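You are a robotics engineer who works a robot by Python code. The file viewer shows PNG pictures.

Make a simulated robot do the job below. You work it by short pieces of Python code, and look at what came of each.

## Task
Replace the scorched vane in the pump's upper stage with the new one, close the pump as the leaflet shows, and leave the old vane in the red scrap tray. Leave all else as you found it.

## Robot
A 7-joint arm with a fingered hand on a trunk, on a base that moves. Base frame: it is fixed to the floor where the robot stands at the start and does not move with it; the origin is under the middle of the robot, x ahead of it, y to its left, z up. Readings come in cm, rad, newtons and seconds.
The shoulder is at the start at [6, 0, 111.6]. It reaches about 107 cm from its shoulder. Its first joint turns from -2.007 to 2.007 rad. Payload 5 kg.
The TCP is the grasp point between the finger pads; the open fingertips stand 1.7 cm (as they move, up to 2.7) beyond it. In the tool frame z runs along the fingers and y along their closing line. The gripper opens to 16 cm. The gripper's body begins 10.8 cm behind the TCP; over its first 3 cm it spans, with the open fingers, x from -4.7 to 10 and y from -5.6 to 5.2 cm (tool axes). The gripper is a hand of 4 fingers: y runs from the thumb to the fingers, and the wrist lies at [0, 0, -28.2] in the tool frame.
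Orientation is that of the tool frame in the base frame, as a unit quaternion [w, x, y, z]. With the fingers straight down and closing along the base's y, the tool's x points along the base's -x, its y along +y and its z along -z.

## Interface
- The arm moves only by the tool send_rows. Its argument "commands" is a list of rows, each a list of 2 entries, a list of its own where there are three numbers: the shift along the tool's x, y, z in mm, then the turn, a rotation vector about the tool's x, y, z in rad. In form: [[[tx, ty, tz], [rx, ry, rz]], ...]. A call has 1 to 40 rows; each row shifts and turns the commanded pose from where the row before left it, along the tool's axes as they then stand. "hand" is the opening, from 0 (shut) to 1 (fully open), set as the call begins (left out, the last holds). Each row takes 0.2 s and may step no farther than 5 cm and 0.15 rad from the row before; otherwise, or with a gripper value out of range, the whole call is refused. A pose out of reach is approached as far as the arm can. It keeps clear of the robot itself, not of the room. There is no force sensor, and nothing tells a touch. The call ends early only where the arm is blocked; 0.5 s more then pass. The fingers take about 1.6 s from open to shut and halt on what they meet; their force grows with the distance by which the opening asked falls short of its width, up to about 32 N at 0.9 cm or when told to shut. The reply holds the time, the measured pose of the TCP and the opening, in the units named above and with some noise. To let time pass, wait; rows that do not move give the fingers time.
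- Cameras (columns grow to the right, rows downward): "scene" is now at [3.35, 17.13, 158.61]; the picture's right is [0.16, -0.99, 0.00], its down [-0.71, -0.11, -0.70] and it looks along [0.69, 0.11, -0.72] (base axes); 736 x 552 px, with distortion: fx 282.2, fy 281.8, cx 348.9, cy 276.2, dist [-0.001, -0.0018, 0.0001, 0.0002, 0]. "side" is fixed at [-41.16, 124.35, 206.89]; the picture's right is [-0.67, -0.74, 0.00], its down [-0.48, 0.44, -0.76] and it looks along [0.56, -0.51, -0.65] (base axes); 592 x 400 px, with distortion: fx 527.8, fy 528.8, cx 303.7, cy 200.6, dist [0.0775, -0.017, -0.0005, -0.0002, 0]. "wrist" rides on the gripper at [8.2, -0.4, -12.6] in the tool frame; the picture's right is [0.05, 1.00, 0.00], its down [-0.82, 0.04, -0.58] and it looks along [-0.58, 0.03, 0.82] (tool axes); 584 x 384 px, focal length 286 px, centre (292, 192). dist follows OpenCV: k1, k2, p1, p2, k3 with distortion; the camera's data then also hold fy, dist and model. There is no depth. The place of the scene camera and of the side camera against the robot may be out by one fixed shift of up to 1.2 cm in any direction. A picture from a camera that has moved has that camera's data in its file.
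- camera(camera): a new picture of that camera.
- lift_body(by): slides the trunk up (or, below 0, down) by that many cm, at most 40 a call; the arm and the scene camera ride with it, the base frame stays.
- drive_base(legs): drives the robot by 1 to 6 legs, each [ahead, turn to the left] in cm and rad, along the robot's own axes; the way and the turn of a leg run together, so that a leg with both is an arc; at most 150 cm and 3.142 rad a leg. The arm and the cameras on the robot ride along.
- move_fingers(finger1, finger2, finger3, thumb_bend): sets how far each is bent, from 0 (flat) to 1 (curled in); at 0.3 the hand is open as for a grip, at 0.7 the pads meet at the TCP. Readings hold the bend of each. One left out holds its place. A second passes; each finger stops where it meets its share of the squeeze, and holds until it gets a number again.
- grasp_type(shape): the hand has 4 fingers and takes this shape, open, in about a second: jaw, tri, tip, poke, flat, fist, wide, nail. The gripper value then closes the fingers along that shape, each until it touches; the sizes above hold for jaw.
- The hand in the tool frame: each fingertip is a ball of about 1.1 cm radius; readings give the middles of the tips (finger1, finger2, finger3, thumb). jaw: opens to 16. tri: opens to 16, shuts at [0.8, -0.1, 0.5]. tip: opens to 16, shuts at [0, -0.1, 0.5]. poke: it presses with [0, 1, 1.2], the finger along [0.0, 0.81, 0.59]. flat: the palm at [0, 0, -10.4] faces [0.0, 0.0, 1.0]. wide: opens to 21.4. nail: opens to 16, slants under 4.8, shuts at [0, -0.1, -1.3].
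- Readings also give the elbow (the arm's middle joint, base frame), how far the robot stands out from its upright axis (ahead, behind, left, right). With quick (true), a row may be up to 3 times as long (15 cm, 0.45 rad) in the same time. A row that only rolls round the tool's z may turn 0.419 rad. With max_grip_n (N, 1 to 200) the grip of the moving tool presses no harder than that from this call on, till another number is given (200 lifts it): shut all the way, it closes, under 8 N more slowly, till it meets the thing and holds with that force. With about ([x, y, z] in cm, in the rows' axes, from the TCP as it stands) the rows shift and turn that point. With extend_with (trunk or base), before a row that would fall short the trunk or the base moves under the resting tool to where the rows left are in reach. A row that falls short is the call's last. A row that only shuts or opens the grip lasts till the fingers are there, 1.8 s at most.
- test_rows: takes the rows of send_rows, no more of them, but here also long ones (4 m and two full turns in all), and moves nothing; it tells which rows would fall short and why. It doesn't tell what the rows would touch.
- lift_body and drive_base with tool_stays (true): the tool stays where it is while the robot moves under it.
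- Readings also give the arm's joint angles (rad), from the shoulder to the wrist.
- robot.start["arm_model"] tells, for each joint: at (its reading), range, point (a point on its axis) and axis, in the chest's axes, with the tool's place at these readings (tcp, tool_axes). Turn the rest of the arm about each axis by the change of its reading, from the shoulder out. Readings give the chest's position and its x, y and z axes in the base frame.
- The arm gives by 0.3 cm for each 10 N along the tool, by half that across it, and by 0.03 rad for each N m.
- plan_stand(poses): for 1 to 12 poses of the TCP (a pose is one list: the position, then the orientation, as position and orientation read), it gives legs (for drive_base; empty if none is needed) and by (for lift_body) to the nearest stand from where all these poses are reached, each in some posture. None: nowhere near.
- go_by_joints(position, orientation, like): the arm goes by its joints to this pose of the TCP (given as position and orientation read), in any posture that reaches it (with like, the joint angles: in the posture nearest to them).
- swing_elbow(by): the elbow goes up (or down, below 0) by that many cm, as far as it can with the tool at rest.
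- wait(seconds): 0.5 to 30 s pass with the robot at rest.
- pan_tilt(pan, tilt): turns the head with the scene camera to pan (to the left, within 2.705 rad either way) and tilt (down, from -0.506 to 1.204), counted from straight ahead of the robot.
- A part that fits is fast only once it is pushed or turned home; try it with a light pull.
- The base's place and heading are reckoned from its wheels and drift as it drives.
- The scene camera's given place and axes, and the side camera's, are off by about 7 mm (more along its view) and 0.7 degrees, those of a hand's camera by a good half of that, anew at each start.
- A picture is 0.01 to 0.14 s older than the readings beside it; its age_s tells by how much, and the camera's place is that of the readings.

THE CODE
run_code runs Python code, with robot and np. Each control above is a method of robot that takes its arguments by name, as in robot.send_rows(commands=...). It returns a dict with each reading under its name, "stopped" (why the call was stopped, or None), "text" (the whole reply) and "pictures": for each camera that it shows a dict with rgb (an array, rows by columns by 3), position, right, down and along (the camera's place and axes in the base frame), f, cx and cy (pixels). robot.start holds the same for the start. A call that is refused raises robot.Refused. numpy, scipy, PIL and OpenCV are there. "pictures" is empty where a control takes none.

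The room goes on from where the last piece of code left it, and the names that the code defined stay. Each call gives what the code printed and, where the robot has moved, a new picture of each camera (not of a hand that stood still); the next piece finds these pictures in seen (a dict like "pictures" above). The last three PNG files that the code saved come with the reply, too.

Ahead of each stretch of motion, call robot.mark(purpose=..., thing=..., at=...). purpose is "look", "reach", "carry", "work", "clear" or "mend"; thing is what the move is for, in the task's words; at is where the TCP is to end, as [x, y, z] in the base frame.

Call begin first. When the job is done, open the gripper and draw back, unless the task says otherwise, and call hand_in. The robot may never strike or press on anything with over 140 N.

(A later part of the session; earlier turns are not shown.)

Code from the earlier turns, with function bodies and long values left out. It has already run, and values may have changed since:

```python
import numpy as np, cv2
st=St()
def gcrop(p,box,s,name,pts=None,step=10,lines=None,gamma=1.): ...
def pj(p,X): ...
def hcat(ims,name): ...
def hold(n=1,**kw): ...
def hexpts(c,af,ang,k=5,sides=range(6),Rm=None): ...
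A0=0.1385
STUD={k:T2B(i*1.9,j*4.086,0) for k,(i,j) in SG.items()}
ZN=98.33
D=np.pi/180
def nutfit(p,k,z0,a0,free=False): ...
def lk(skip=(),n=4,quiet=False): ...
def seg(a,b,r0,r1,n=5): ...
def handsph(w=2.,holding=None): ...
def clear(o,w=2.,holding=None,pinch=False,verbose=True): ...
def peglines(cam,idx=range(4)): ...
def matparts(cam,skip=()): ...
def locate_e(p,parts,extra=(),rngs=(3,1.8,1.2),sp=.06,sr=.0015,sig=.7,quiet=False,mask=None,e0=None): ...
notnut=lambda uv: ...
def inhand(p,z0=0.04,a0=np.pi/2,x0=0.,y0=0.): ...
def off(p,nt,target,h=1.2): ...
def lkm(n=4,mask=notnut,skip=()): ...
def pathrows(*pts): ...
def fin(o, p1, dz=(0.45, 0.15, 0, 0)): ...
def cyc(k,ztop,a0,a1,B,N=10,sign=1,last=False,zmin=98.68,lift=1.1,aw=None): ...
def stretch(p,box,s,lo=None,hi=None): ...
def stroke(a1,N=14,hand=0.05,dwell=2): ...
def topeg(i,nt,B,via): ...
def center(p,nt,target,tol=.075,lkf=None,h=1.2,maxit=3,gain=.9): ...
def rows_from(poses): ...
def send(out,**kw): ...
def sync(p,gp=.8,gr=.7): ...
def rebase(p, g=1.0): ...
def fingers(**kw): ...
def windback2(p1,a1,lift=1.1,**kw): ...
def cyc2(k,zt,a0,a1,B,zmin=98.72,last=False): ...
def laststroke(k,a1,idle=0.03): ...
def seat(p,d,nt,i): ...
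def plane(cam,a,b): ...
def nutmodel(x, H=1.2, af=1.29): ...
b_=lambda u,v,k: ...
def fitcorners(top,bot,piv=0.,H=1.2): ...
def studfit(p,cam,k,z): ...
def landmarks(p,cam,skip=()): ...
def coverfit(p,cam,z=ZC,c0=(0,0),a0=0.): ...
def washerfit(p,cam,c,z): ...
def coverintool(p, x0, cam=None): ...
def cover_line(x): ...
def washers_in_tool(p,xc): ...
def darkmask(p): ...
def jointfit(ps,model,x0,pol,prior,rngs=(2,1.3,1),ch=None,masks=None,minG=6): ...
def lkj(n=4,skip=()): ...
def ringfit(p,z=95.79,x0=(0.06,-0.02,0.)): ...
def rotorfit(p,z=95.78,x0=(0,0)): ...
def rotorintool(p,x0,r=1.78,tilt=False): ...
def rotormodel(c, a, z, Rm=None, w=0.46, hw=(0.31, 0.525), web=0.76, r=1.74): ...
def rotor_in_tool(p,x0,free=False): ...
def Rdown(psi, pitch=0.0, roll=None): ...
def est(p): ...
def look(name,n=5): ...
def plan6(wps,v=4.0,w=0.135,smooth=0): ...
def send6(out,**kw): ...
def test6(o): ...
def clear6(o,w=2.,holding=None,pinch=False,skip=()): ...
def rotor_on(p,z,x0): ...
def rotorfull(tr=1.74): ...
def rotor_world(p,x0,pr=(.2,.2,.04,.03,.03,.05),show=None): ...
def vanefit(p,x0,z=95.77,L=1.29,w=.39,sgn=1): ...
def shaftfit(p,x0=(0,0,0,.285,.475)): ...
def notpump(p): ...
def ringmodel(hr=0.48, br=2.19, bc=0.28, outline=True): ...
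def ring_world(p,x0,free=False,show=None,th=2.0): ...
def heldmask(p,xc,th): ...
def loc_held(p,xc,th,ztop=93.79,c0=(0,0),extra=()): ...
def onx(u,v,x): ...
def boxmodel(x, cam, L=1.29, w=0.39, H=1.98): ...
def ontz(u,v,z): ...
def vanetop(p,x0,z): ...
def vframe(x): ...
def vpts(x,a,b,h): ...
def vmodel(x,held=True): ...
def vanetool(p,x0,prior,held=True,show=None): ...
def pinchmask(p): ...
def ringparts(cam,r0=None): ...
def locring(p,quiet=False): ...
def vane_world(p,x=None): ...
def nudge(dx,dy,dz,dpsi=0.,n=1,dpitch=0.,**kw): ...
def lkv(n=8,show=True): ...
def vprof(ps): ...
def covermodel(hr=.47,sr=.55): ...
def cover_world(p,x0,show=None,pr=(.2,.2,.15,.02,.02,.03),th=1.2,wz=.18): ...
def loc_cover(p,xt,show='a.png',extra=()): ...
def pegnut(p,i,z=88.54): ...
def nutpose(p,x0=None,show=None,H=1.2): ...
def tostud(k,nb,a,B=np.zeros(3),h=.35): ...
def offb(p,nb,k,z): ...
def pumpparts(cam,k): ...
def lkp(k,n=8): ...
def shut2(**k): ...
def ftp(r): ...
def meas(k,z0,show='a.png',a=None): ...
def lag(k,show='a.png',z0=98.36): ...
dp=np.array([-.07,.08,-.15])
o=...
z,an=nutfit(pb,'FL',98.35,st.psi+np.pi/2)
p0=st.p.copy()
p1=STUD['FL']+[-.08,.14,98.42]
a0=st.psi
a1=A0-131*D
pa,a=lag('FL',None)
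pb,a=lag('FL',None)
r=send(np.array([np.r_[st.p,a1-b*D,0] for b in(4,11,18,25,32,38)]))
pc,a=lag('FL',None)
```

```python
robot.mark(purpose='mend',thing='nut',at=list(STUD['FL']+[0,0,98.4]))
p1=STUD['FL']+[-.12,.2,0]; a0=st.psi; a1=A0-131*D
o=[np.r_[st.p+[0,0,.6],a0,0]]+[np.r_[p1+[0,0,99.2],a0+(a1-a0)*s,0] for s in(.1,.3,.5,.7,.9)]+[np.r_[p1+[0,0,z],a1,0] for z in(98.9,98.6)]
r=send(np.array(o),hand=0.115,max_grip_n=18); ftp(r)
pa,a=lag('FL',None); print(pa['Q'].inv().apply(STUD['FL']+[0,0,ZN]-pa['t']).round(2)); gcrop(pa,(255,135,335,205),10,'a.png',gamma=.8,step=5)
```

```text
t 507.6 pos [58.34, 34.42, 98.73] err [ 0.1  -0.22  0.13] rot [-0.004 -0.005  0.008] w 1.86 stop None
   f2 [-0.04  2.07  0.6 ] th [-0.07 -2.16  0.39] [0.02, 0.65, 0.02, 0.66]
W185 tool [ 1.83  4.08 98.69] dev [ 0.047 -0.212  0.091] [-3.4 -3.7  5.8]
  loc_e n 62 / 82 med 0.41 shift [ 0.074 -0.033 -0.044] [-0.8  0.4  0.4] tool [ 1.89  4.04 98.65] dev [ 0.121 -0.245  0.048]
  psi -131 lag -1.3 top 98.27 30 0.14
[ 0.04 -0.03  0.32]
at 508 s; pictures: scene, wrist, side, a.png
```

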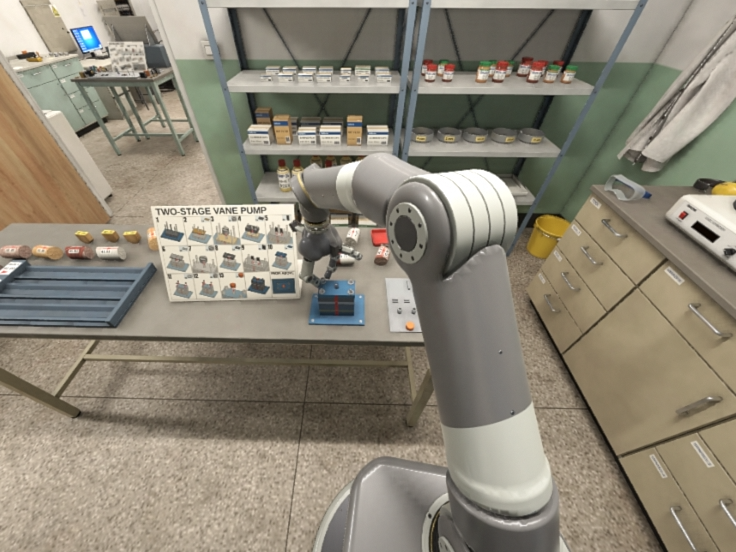

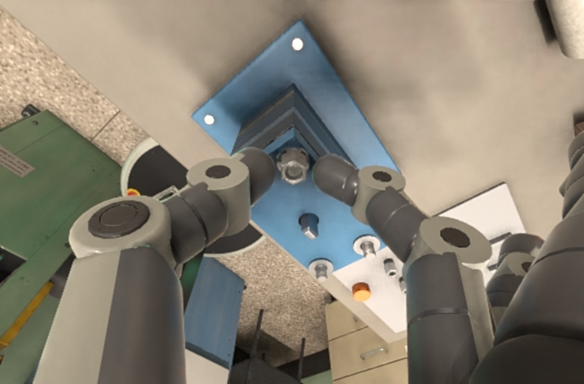

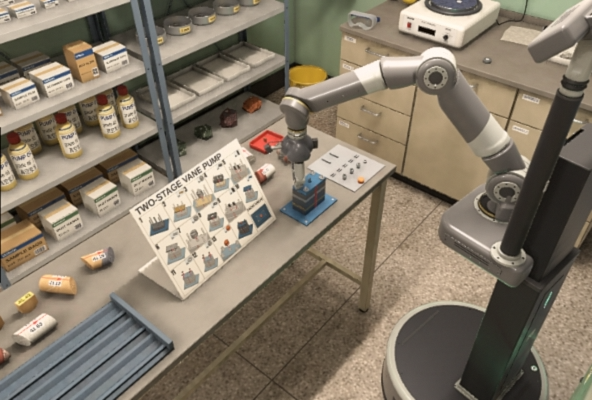

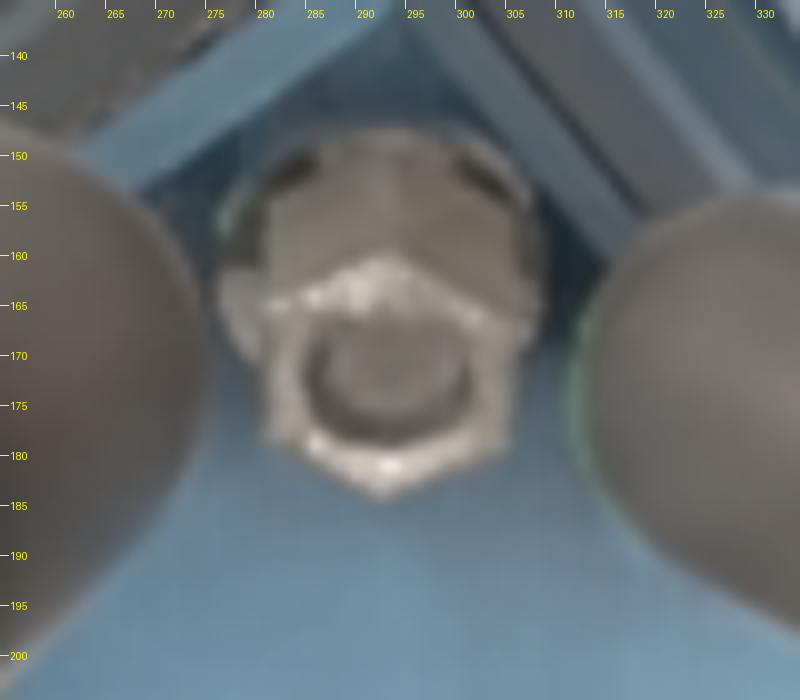

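```python
p0=st.p.copy()
r=send(pathrows(p0-[0,0,.3],p0-[0,0,.6]),hand=0.09,max_grip_n=18); ftp(r)
r=hold(2,hand=0.05,max_grip_n=18); ftp(r)
pb,a=lag('FL',None); print(pb['Q'].inv().apply(STUD['FL']+[0,0,ZN]-pb['t']).round(2)); gcrop(pb,(255,135,335,205),10,'a.png',gamma=.8,step=5)
```

```text
t 508.5 pos [58.33, 34.45, 98.55] err [ 0.09 -0.19  0.55] rot [-0.001 -0.007  0.005] w 1.47 stop None
   f2 [0.01 1.19 0.35] th [-0.03 -1.51  0.18] [0.12, 0.7, 0.12, 0.67]
t 509.9 pos [58.31, 34.4, 98.64] err [ 0.07 -0.24  0.64] rot [-0.003 -0.006  0.008] w 1.17 stop None
   f2 [-0.09  1.08  0.34] th [ 0.02 -1.15  0.08] [0.26, 0.7, 0.26, 0.68]
W186 tool [ 1.74  4.06 98.51] dev [-0.032 -0.246  0.512] [-1.5 -5.5  5.9]
  loc_e n 51 / 60 med 0.23 shift [ 0.073 -0.024  0.032] [-0.9  0.  -0.2] tool [ 1.81  4.03 98.54] dev [ 0.041 -0.27   0.543]
  psi -131 lag 9.9 top 98.36 1 0.0
[0.1  0.03 0.21]
at 510 s; pictures: scene, wrist, side, a.png
```

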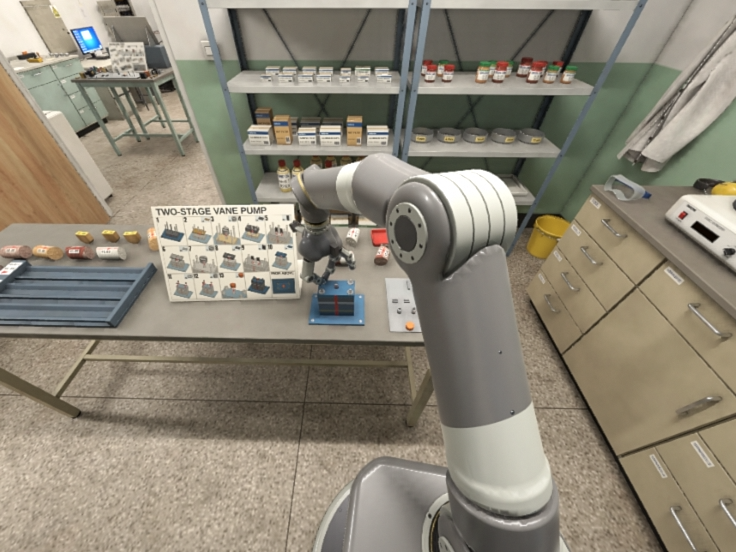

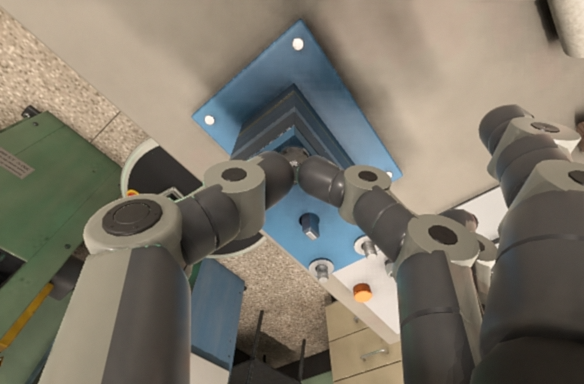

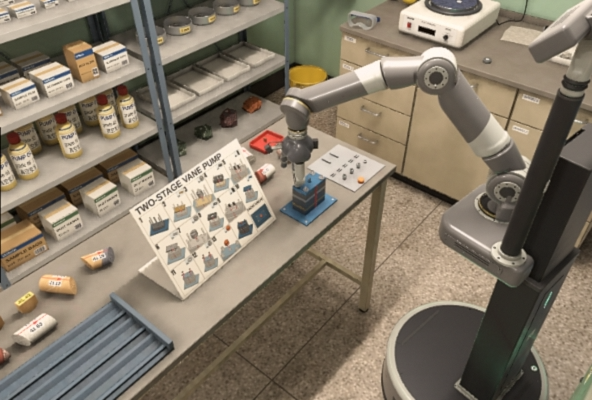

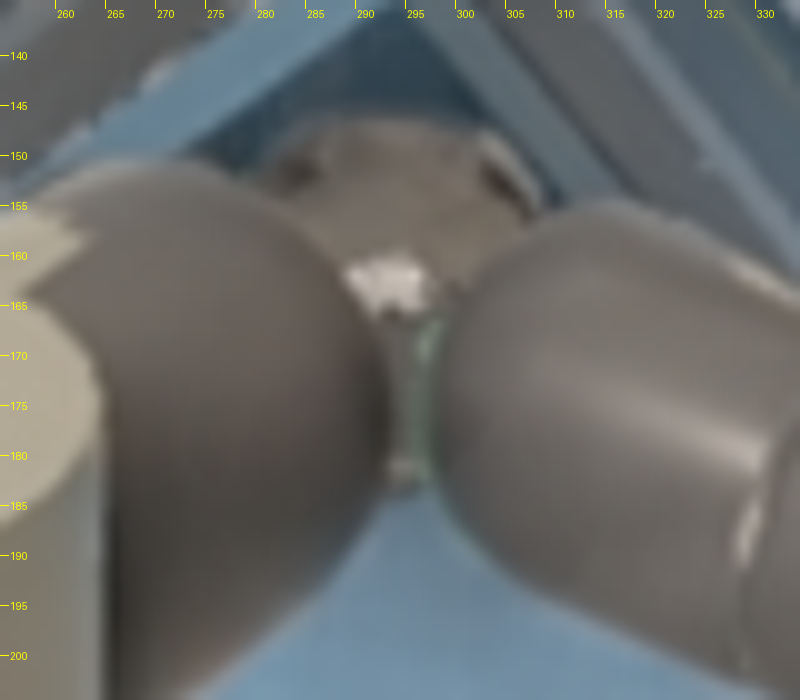

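```python
robot.mark(purpose='work',thing='nut',at=list(STUD['FL']+[0,0,98.5]))
a1=st.psi
r=send(np.array([np.r_[st.p,a1-b*D,0] for b in(3,8,14,20)])); ftp(r)
pc,a=lag('FL',None); print(pc['Q'].inv().apply(STUD['FL']+[0,0,ZN]-pc['t']).round(2))
def hexv(p,k,a,z0=97.2,z1=ZN):
    L=[]
    for j in range(6):
        b=a+np.pi/6+j*np.pi/3; c=STUD[k]+.745*np.array([np.cos(b),np.sin(b),0])
        if (c-STUD[k])[:2]@(p['cam']['position']-STUD[k])[:2]>0: L.append(pj(p['cam'],np.array([c+[0,0,z0],c+[0,0,z1]])))
    return L
hcat([gcrop(q,(272,140,316,190),12,None,gamma=.8,step=5,lines=hexv(q,'FL',A0+(-132+90)*D)) for q in(pb,pc)],'a.png')
```

```text
t 511.2 pos [58.2, 34.44, 98.46] err [-0.04 -0.2   0.46] rot [0.002 0.001 0.003] w 1.06 stop None
   f2 [-0.09  1.08  0.34] th [-0.02 -1.31  0.23] [0.27, 0.7, 0.27, 0.68]
W187 tool [ 1.74  4.05 98.42] dev [-0.028 -0.259  0.42 ] [0.7 0.4 2.4]
  loc_e n 35 / 48 med 0.4 shift [ 0.092 -0.063  0.03 ] [-0.7  0.6  0.4] tool [ 1.83  3.97 98.45] dev [ 0.064 -0.322  0.45 ]
  psi -151 lag -10.6 top 98.36 1 0.0
[ 0.12 -0.06  0.12]
at 512 s; pictures: scene, wrist, side, a.png
```

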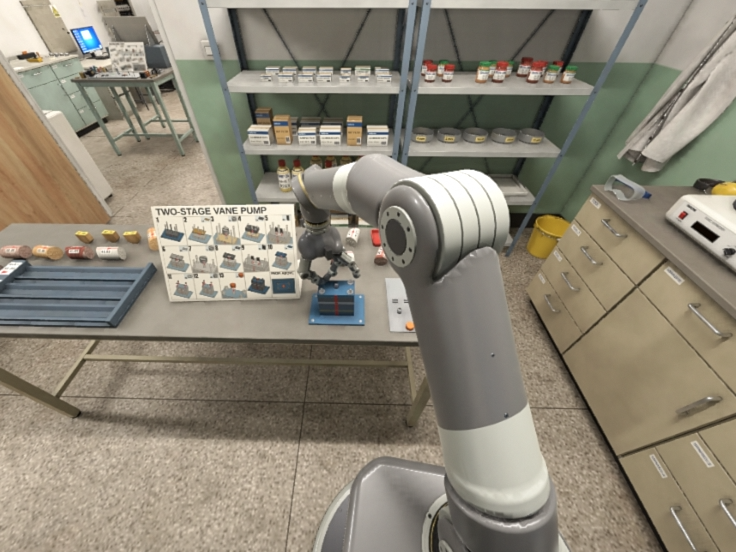

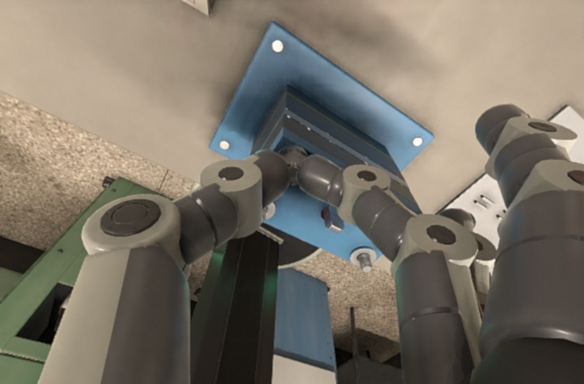

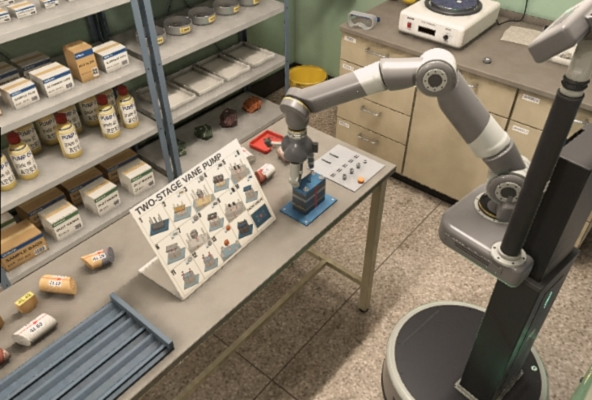

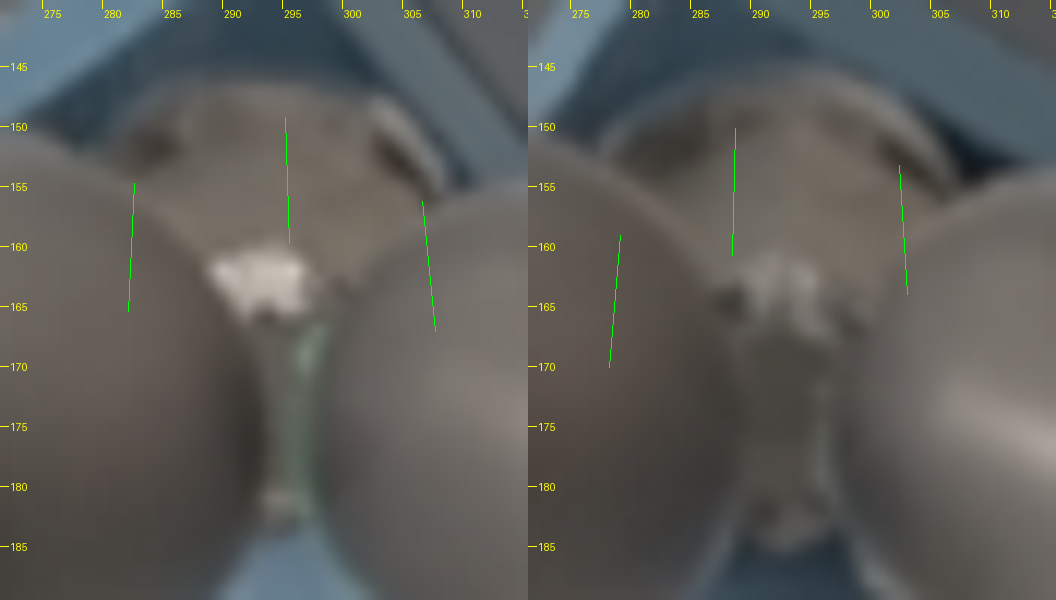

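```python
shut2(finger1=.03,finger3=.03)
a1=st.psi
r=send(np.array([np.r_[st.p,a1-b*D,0] for b in(4,11,18,25,30)])); ftp(r)
pd_,a=lag('FL',None); print(pd_['Q'].inv().apply(STUD['FL']+[0,0,ZN]-pd_['t']).round(2))
hcat([gcrop(q,(272,140,316,190),12,None,gamma=.8,step=5,lines=hexv(q,'FL',b+np.pi/2)) for q,b in((pc,a1),(pd_,st.psi))],'a.png')
```

```text
shut t 513.3 dev [-0.03 -0.19  0.44] f2 1.08 th -1.31 [0.05, 0.7, 0.04, 0.68]
t 515.0 pos [58.3, 34.65, 98.44] err [0.06 0.01 0.44] rot [-0.002 -0.002  0.007] w 12.71 stop None
   f2 [-0.04  1.31  0.46] th [-0.02 -1.31  0.23] [0.02, 0.7, 0.02, 0.67]
W188 tool [ 1.8   4.22 98.44] dev [ 0.006 -0.08   0.442] [ 0.6 -1.6  5.9]
  loc_e n 33 / 54 med 0.43 shift [ 0.016 -0.067  0.112] [-0.1  0.5  0.6] tool [ 1.81  4.15 98.55] dev [ 0.022 -0.148  0.553]
  psi -181 lag -0.1 top 98.32 4 0.03
[0.09 0.06 0.22]
at 518 s; pictures: scene, wrist, side, a.png
```

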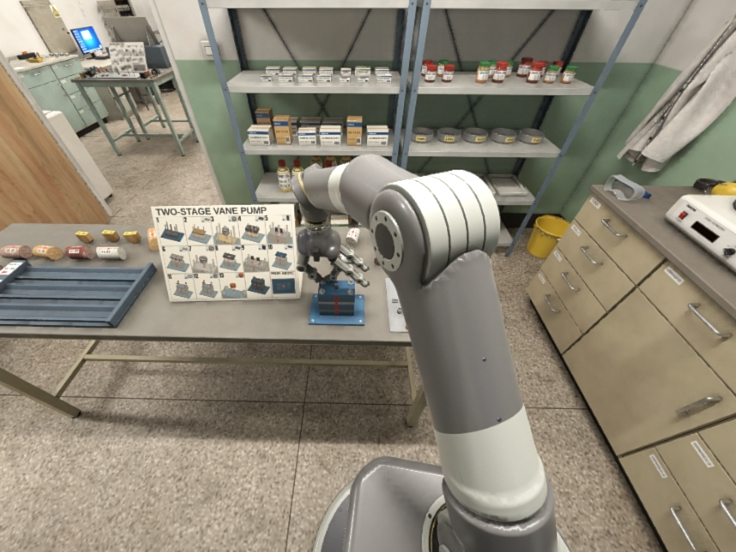

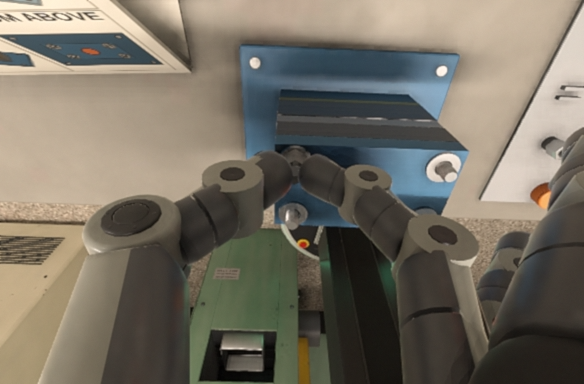

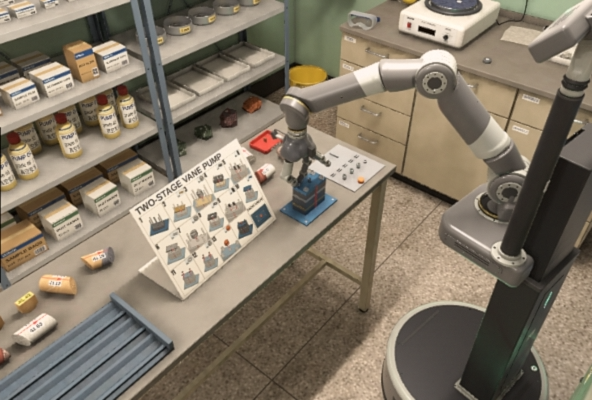

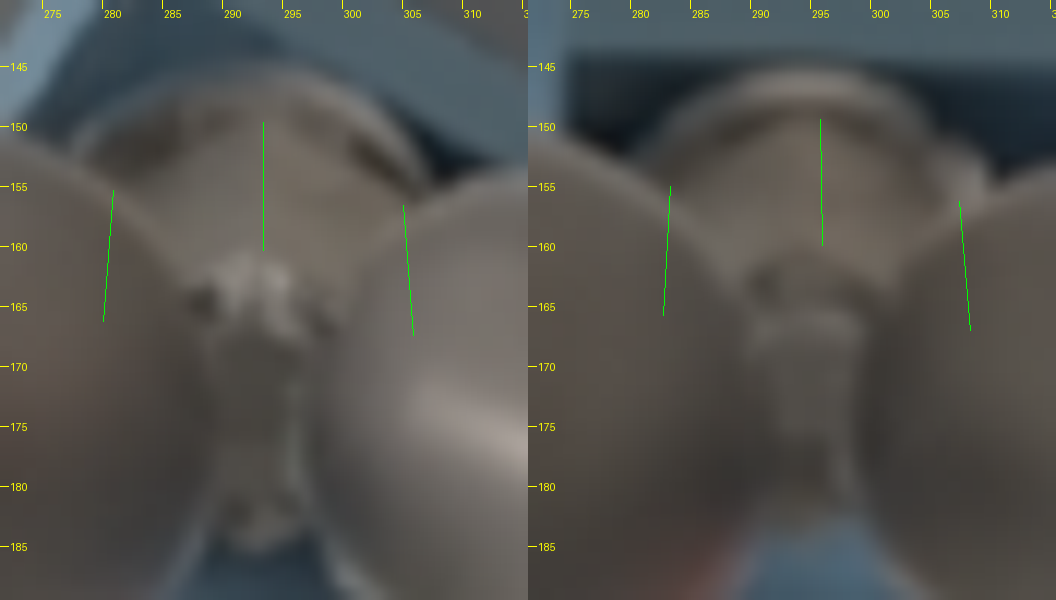

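```python
def tstep(k,deg,prev=None,name='a.png'):
    a1=st.psi; n=int(np.ceil(deg/7.))+1; s=np.cumsum([.5]+[1]*(n-2)+[.6]); s=s/s[-1]*deg
    r=send(np.array([np.r_[st.p,a1-b*D,0] for b in s])); ftp(r)
    p,a=lag(k,None); print(p['Q'].inv().apply(STUD[k]+[0,0,ZN]-p['t']).round(2)); p['psi']=st.psi
    hcat([gcrop(q,(272,140,316,190),12,None,gamma=.8,step=5,lines=hexv(q,k,b+np.pi/2)) for q,b in(([(prev,a1)] if prev is not None else [])+[(p,st.psi)])],name); return p
pe=tstep('FL',30,pd_)
```

```text
t 519.9 pos [58.31, 34.52, 98.43] err [ 0.07 -0.12  0.43] rot [ 0.003 -0.005  0.006] w 12.76 stop None
   f2 [-0.07  1.2   0.52] th [-0.07 -1.51  0.18] [0.02, 0.7, 0.02, 0.67]
W189 tool [ 1.82  4.12 98.36] dev [ 0.037 -0.178  0.361] [ 2.4 -4.2  5.8]
  loc_e n 40 / 71 med 0.36 shift [ 0.132 -0.037  0.007] [0.2 0.2 0.6] tool [ 1.95  4.06 98.37] dev [ 0.169 -0.215  0.368]
  psi -211 lag 2.9 top 98.32 3 0.02
[-0.05  0.    0.04]
at 522 s; pictures: scene, wrist, side, a.png
```

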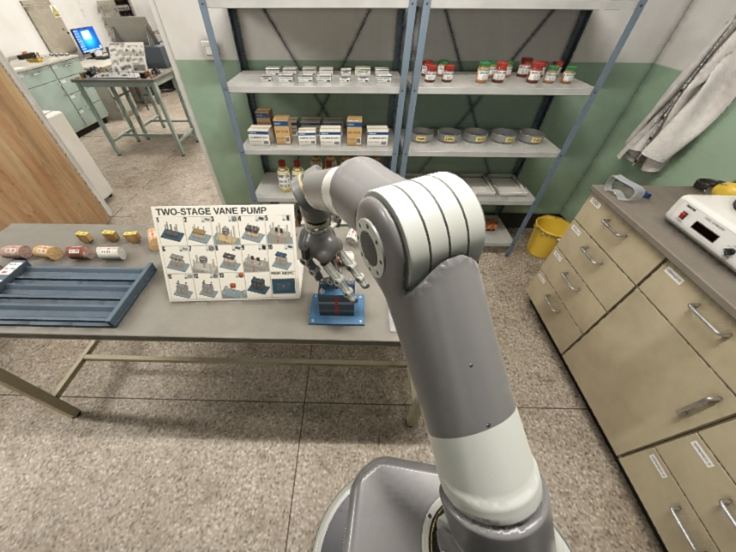

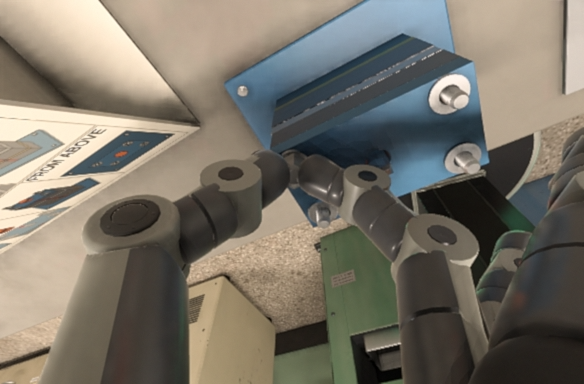

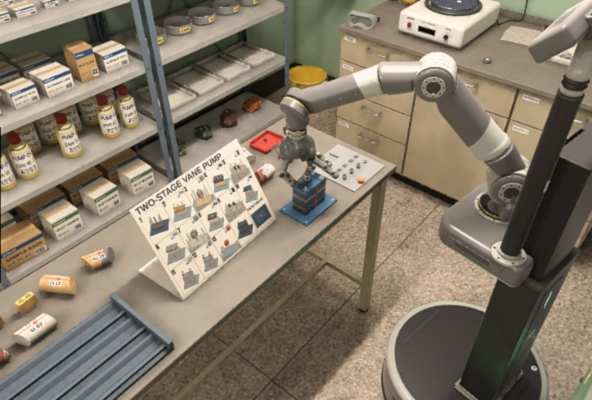

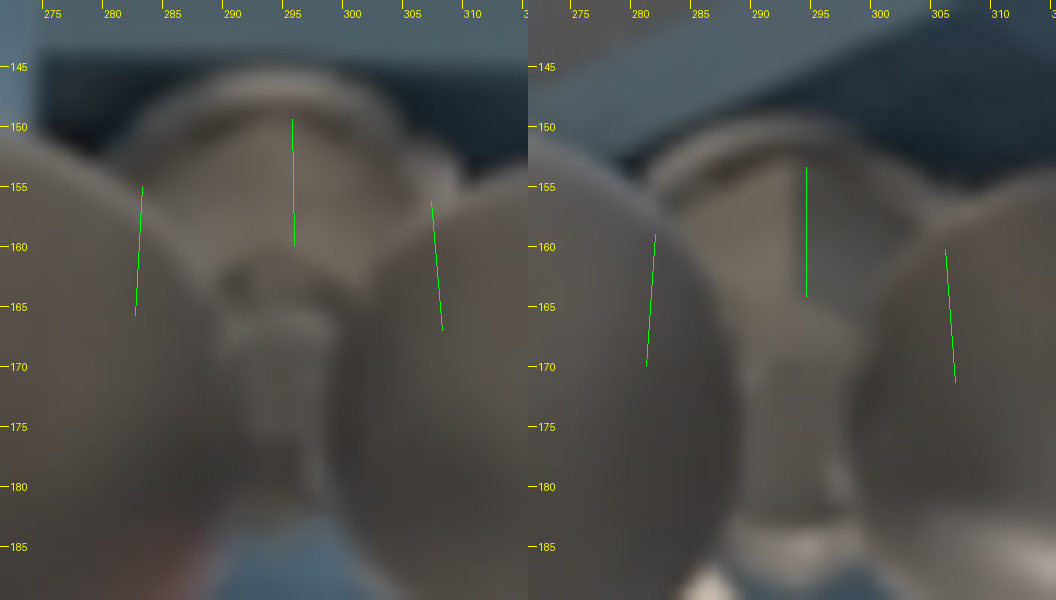

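```python
pf=tstep('FL',34,pe)
```

```text
t 523.4 pos [58.49, 34.2, 98.62] err [ 0.25 -0.44  0.62] rot [-0.    -0.009  0.003] w 12.63 stop None
   f2 [-0.01  1.09  0.39] th [ 0.05 -1.38  0.2 ] [0.02, 0.7, 0.03, 0.68]
W190 tool [ 2.04  3.55 98.48] dev [ 0.336 -0.706  0.476] [-2.6 -7.4 -0.1]
  loc_e n 22 / 77 med 0.2 shift [0.072 0.031 0.008] [0.2 0.6 1. ] tool [ 2.12  3.58 98.48] dev [ 0.408 -0.675  0.484]
  psi -245 lag 5.9 top 98.38 4 0.07
[-0.56 -0.02  0.15]
at 525 s; pictures: scene, wrist, side, a.png
```

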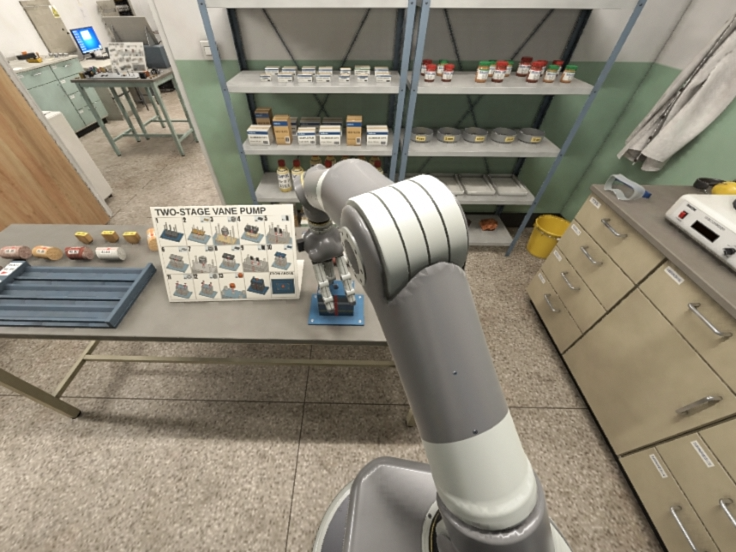

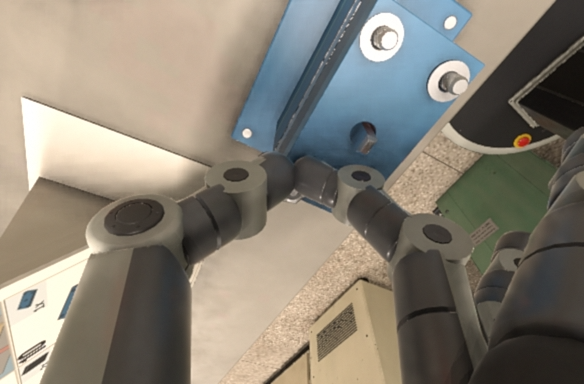

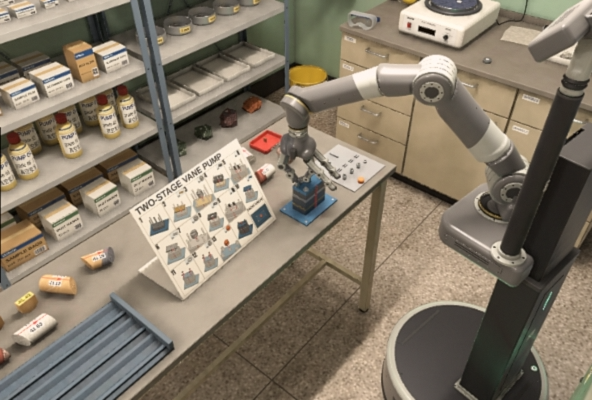

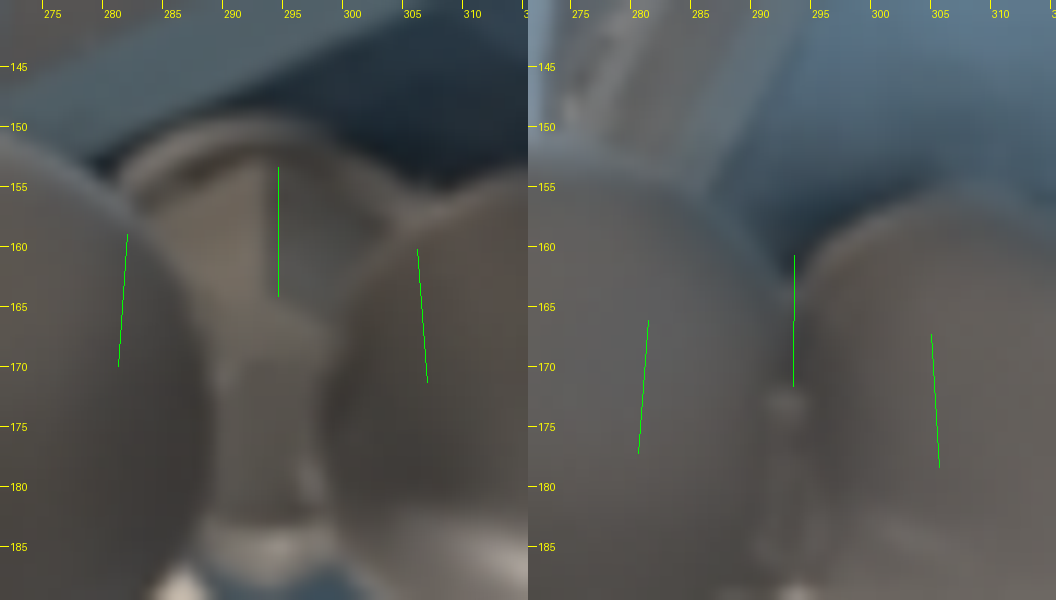

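```python
p1=STUD['FL']+[-.08,.1,99.6]; a0=st.psi
r=send(np.array([np.r_[st.p+[0,0,.5],a0,0],np.r_[st.p+[0,0,.75],a0,0],np.r_[p1-[0,0,.35],a0,0],np.r_[p1,a0,0]]),hand=0.135); ftp(r)
pa,a=lag('FL',None,z0=98.3); z,an=nutfit(pa,'FL',98.3,st.psi+np.pi/2); gcrop(pa,(255,125,335,205),10,'a.png',gamma=.8,step=5,pts=list(pj(pa['cam'],hexpts(STUD['FL']+[0,0,z],1.29,an,2)[0])))
```

```text
t 525.9 pos [58.48, 34.04, 99.62] err [ 0.2  -0.5   0.02] rot [-0.003 -0.001  0.006] w 2.0 stop None
   f2 [0.05 2.1  0.73] th [ 0.04 -2.41  0.49] [0.02, 0.64, 0.01, 0.65]
W191 tool [ 1.82  3.76 99.63] dev [ 0.045 -0.439  0.026] [-2.8 -1.4  4.5]
  loc_e n 59 / 95 med 0.42 shift [ 0.048 -0.042  0.019] [-1.1  0.3 -0.6] tool [ 1.86  3.71 99.65] dev [ 0.093 -0.48   0.046]
  psi -245 lag 16.8 top 98.34 33 0.18
  nut FL top 98.33 rise -0.0 angle off 18.1 side -0.016 30 0.16
at 526 s; pictures: scene, wrist, side, a.png
```

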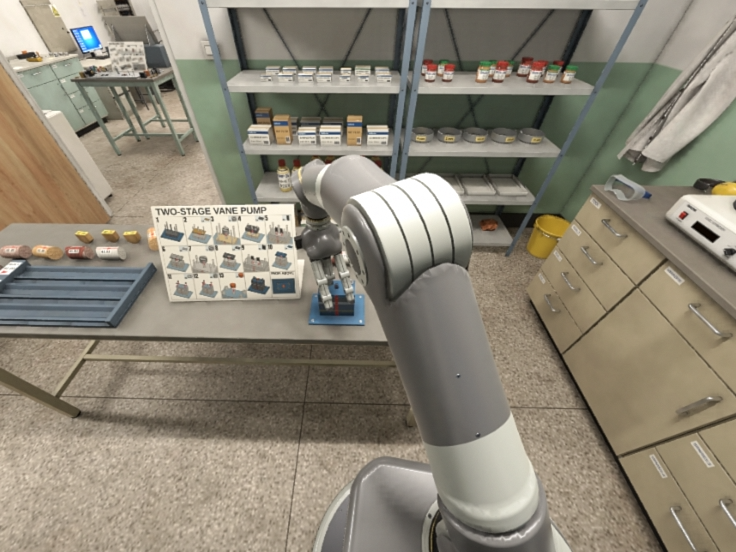

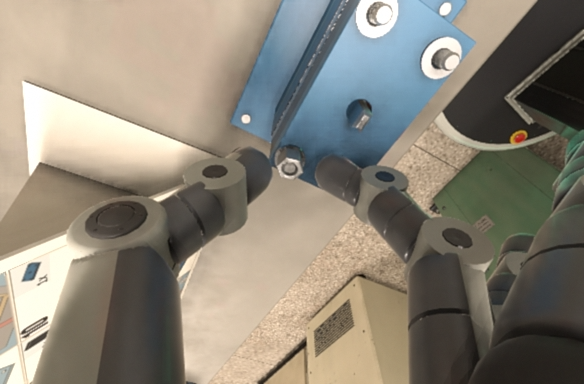

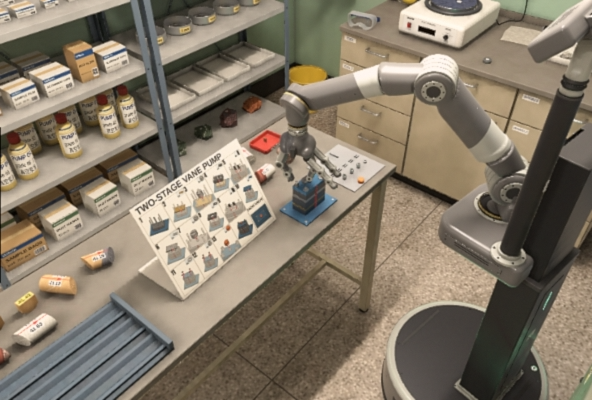

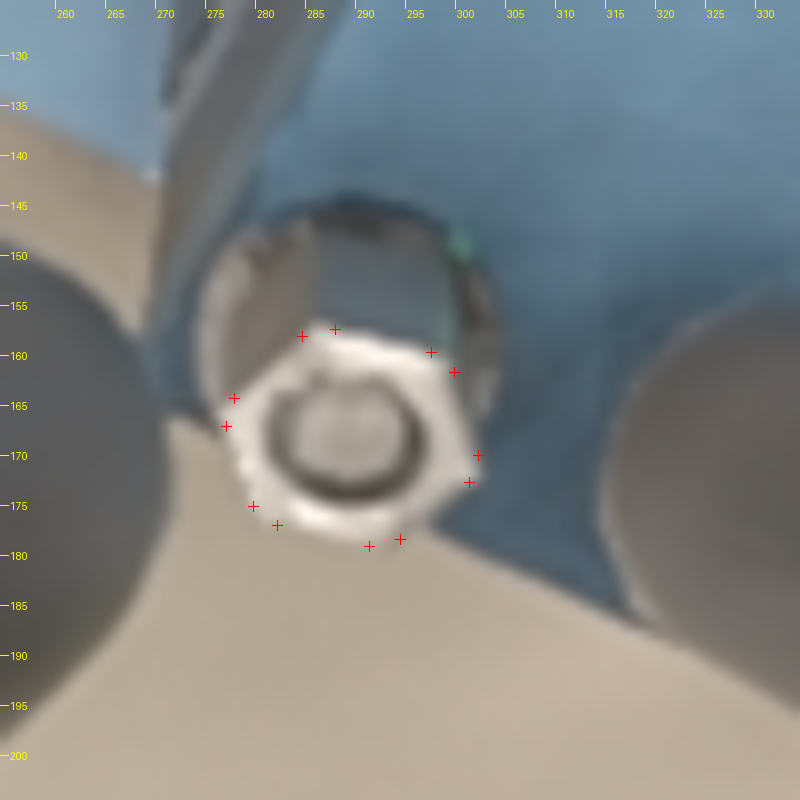

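```python
BT=np.array([.12,-.2,0])
def regrip(k,a1,B,z=98.6,top=99.7,hand=.115):
    p1=STUD[k]-B; a0=st.psi; sg=np.sign(a1-a0); T=p1+[0,0,top]
    o=[np.r_[T,a0+sg*.1,0]]; n=int(np.ceil((abs(a1-a0)-.24)/.41)); o+=[np.r_[T,a0+sg*.1+(a1-a0-sg*.24)*j/n,0] for j in range(1,n+1)]
    o+=[np.r_[p1+[0,0,(top+z)/2],a1,0],np.r_[p1+[0,0,z],a1,0]]
    return send(np.array(o),hand=hand)
def lowgrip(k,N=18,dz=.6):
    p0=st.p.copy(); r=send(pathrows(p0-[0,0,dz/2],p0-[0,0,dz]),hand=0.09,max_grip_n=N)
    r=hold(2,hand=0.05,max_grip_n=N); ftp(r)
    p,a=lag(k,None); print(p['Q'].inv().apply(STUD[k]+[0,0,ZN]-p['t']).round(2)); p['psi']=st.psi; return p
regrip('FL',A0-107*D,BT)
pa,a=lag('FL',None,z0=98.3); print(pa['Q'].inv().apply(STUD['FL']+[0,0,ZN]-pa['t']).round(2)); gcrop(pa,(255,135,335,205),10,'a.png',gamma=.8,step=5)
```

```text
t 528.2 pos [58.42, 34.53, 98.85] err [ 0.18 -0.11  0.25] rot [ 0.003 -0.003  0.008] w 1.66 stop None
W192 tool [ 1.89  4.08 98.82] dev [ 0.113 -0.203  0.223] [ 1.  -1.8  6.6]
  loc_e n 74 / 98 med 0.42 shift [ 0.013 -0.005 -0.055] [0.3 0.2 0.4] tool [ 1.9   4.08 98.77] dev [ 0.125 -0.208  0.168]
  psi -107 lag 4.7 top 98.34 28 0.25
[ 0.01 -0.01  0.44]
at 528 s; pictures: scene, wrist, side, a.png
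```

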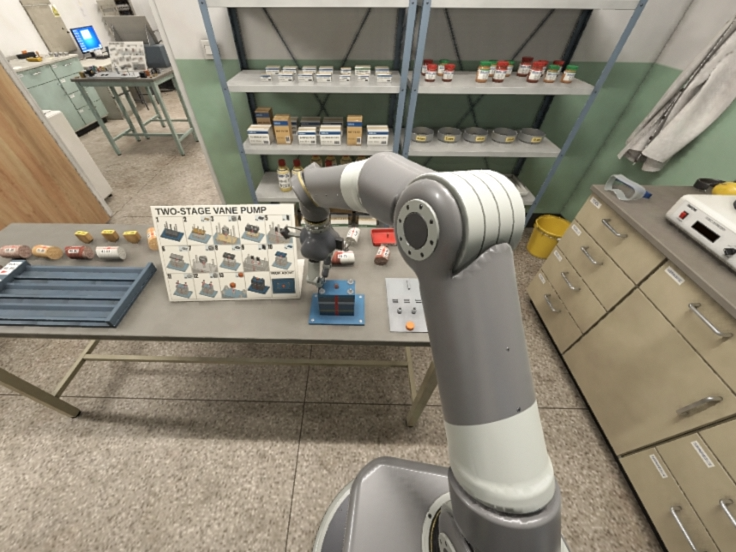

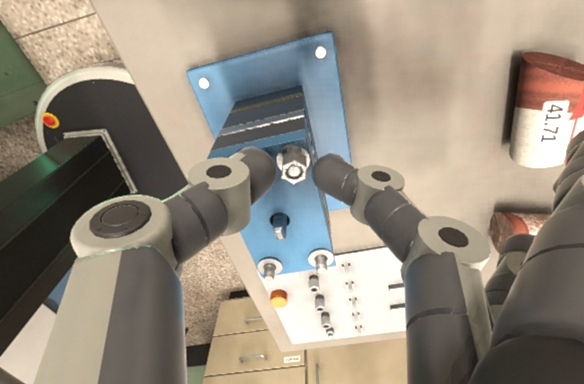

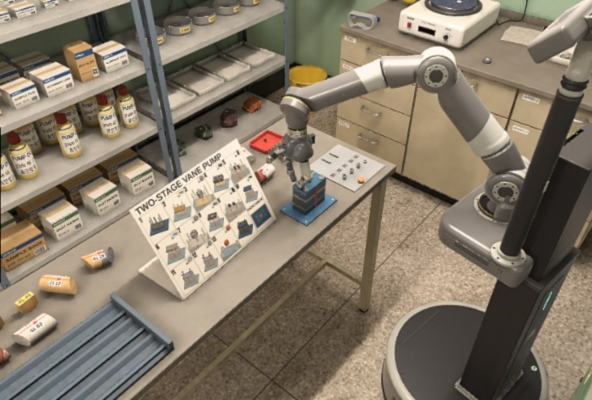

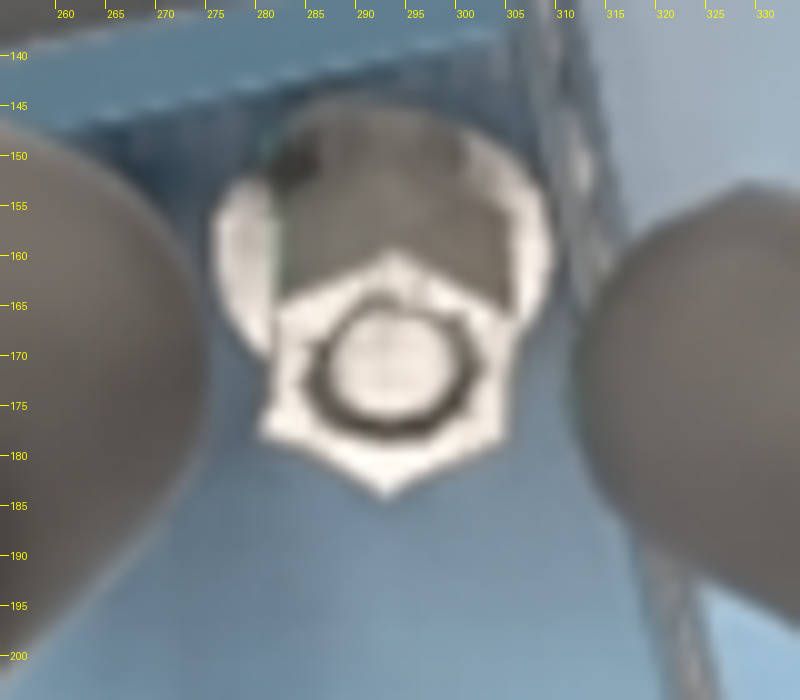

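```python
pb=lowgrip('FL')
pc=tstep('FL',24,pb)
```

```text
t 529.0 pos [58.45, 34.38, 98.44] err [ 0.21 -0.26  0.44] rot [ 0.001 -0.002  0.005] w 1.48 stop None
t 530.1 pos [58.27, 34.34, 98.54] err [ 0.03 -0.3   0.54] rot [ 0.004 -0.005  0.008] w 1.14 stop None
   f2 [0.04 1.09 0.37] th [ 0.06 -1.26  0.07] [0.21, 0.7, 0.16, 0.68]
W193 tool [ 1.84  4.04 98.46] dev [ 0.072 -0.256  0.465] [ 3.1 -3.   4.9]
  loc_e n 66 / 88 med 0.41 shift [ 0.035 -0.081  0.09 ] [-0.2  0.1 -0. ] tool [ 1.87  3.95 98.55] dev [ 0.107 -0.337  0.554]
  psi -107 lag 17.5 top 98.36 1 0.0
[ 0.14 -0.01  0.22]
t 531.7 pos [58.2, 34.33, 98.48] err [-0.04 -0.31  0.48] rot [-0.003  0.001  0.005] w 1.04 stop None
   f2 [0.   1.23 0.51] th [ 0.01 -1.4   0.18] [0.27, 0.7, 0.18, 0.68]
W194 tool [ 1.74  4.01 98.45] dev [-0.027 -0.294  0.451] [-2.2  1.1  3.7]
  loc_e n 46 / 66 med 0.19 shift [ 0.047 -0.006  0.072] [ 0.3 -0.   0.1] tool [ 1.79  4.   98.52] dev [ 0.02  -0.3    0.522]
  psi -131 lag 35.5 top 98.3 5 0.06
[0.14 0.03 0.19]
at 535 s; pictures: scene, wrist, side, a.png
```

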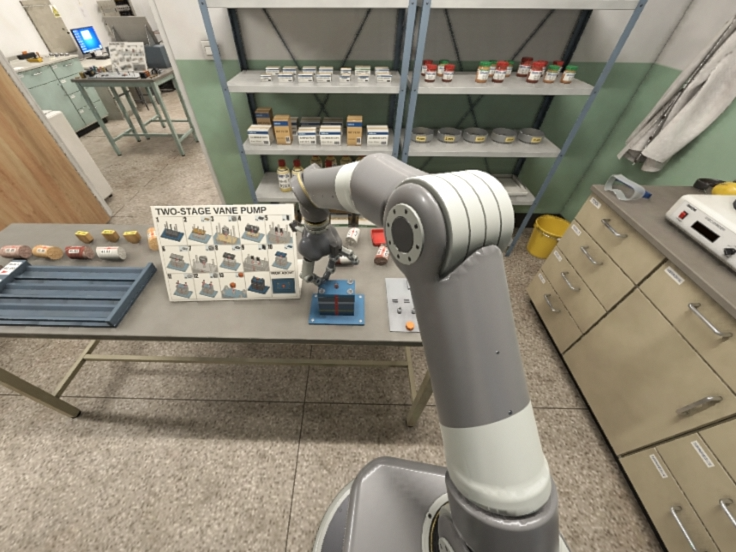

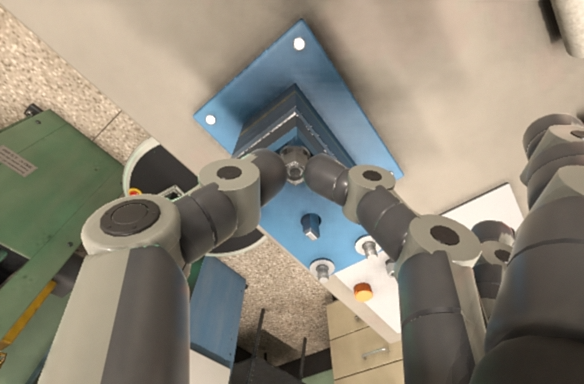

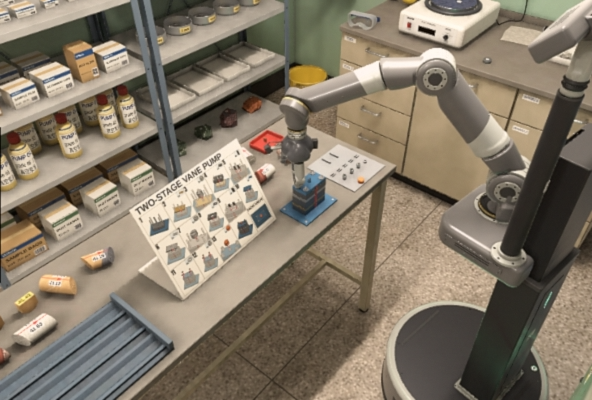

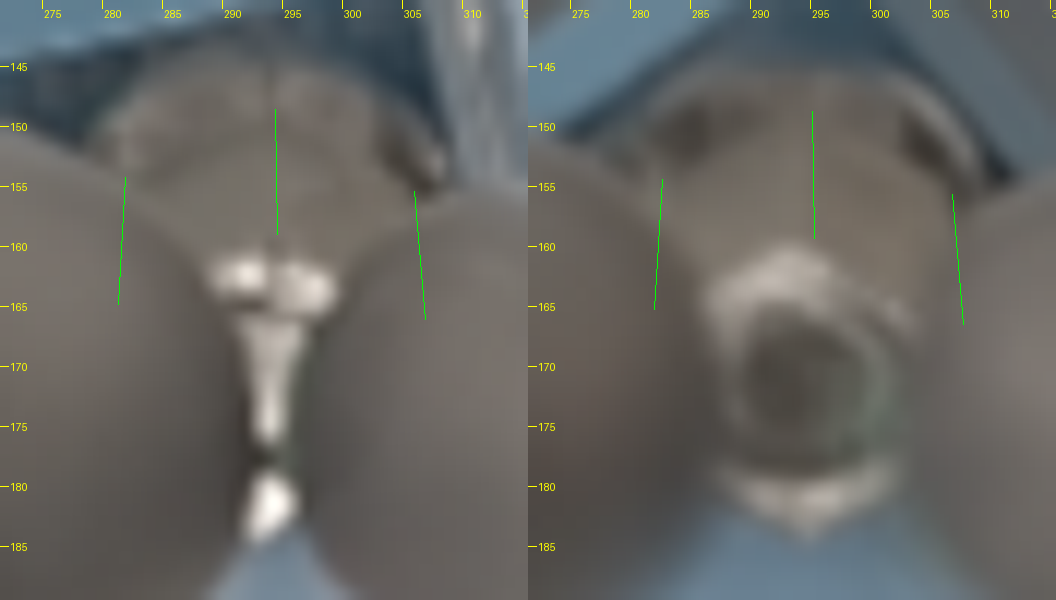

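```python
pd_=tstep('FL',19,pc)
```

```text
t 536.5 pos [57.9, 34.07, 98.62] err [-0.34 -0.57  0.62] rot [ 0.001  0.004 -0.002] w 0.93 stop None
   f2 [0.   1.23 0.51] th [ 0.03 -1.49  0.25] [0.2, 0.7, 0.2, 0.68]
W195 tool [ 1.37  3.85 98.49] dev [-0.372 -0.505  0.489] [ 1.1  3.9 -1.5]
  loc_e n 30 / 55 med 0.15 shift [-0.052 -0.093  0.007] [-0.4  1.   0.5] tool [ 1.31  3.77 98.5 ] dev [-0.423 -0.598  0.496]
  psi -150 lag 30.0 top 98.37 9 0.05
[0.67 0.02 0.16]
at 540 s; pictures: scene, wrist, side, a.png
```

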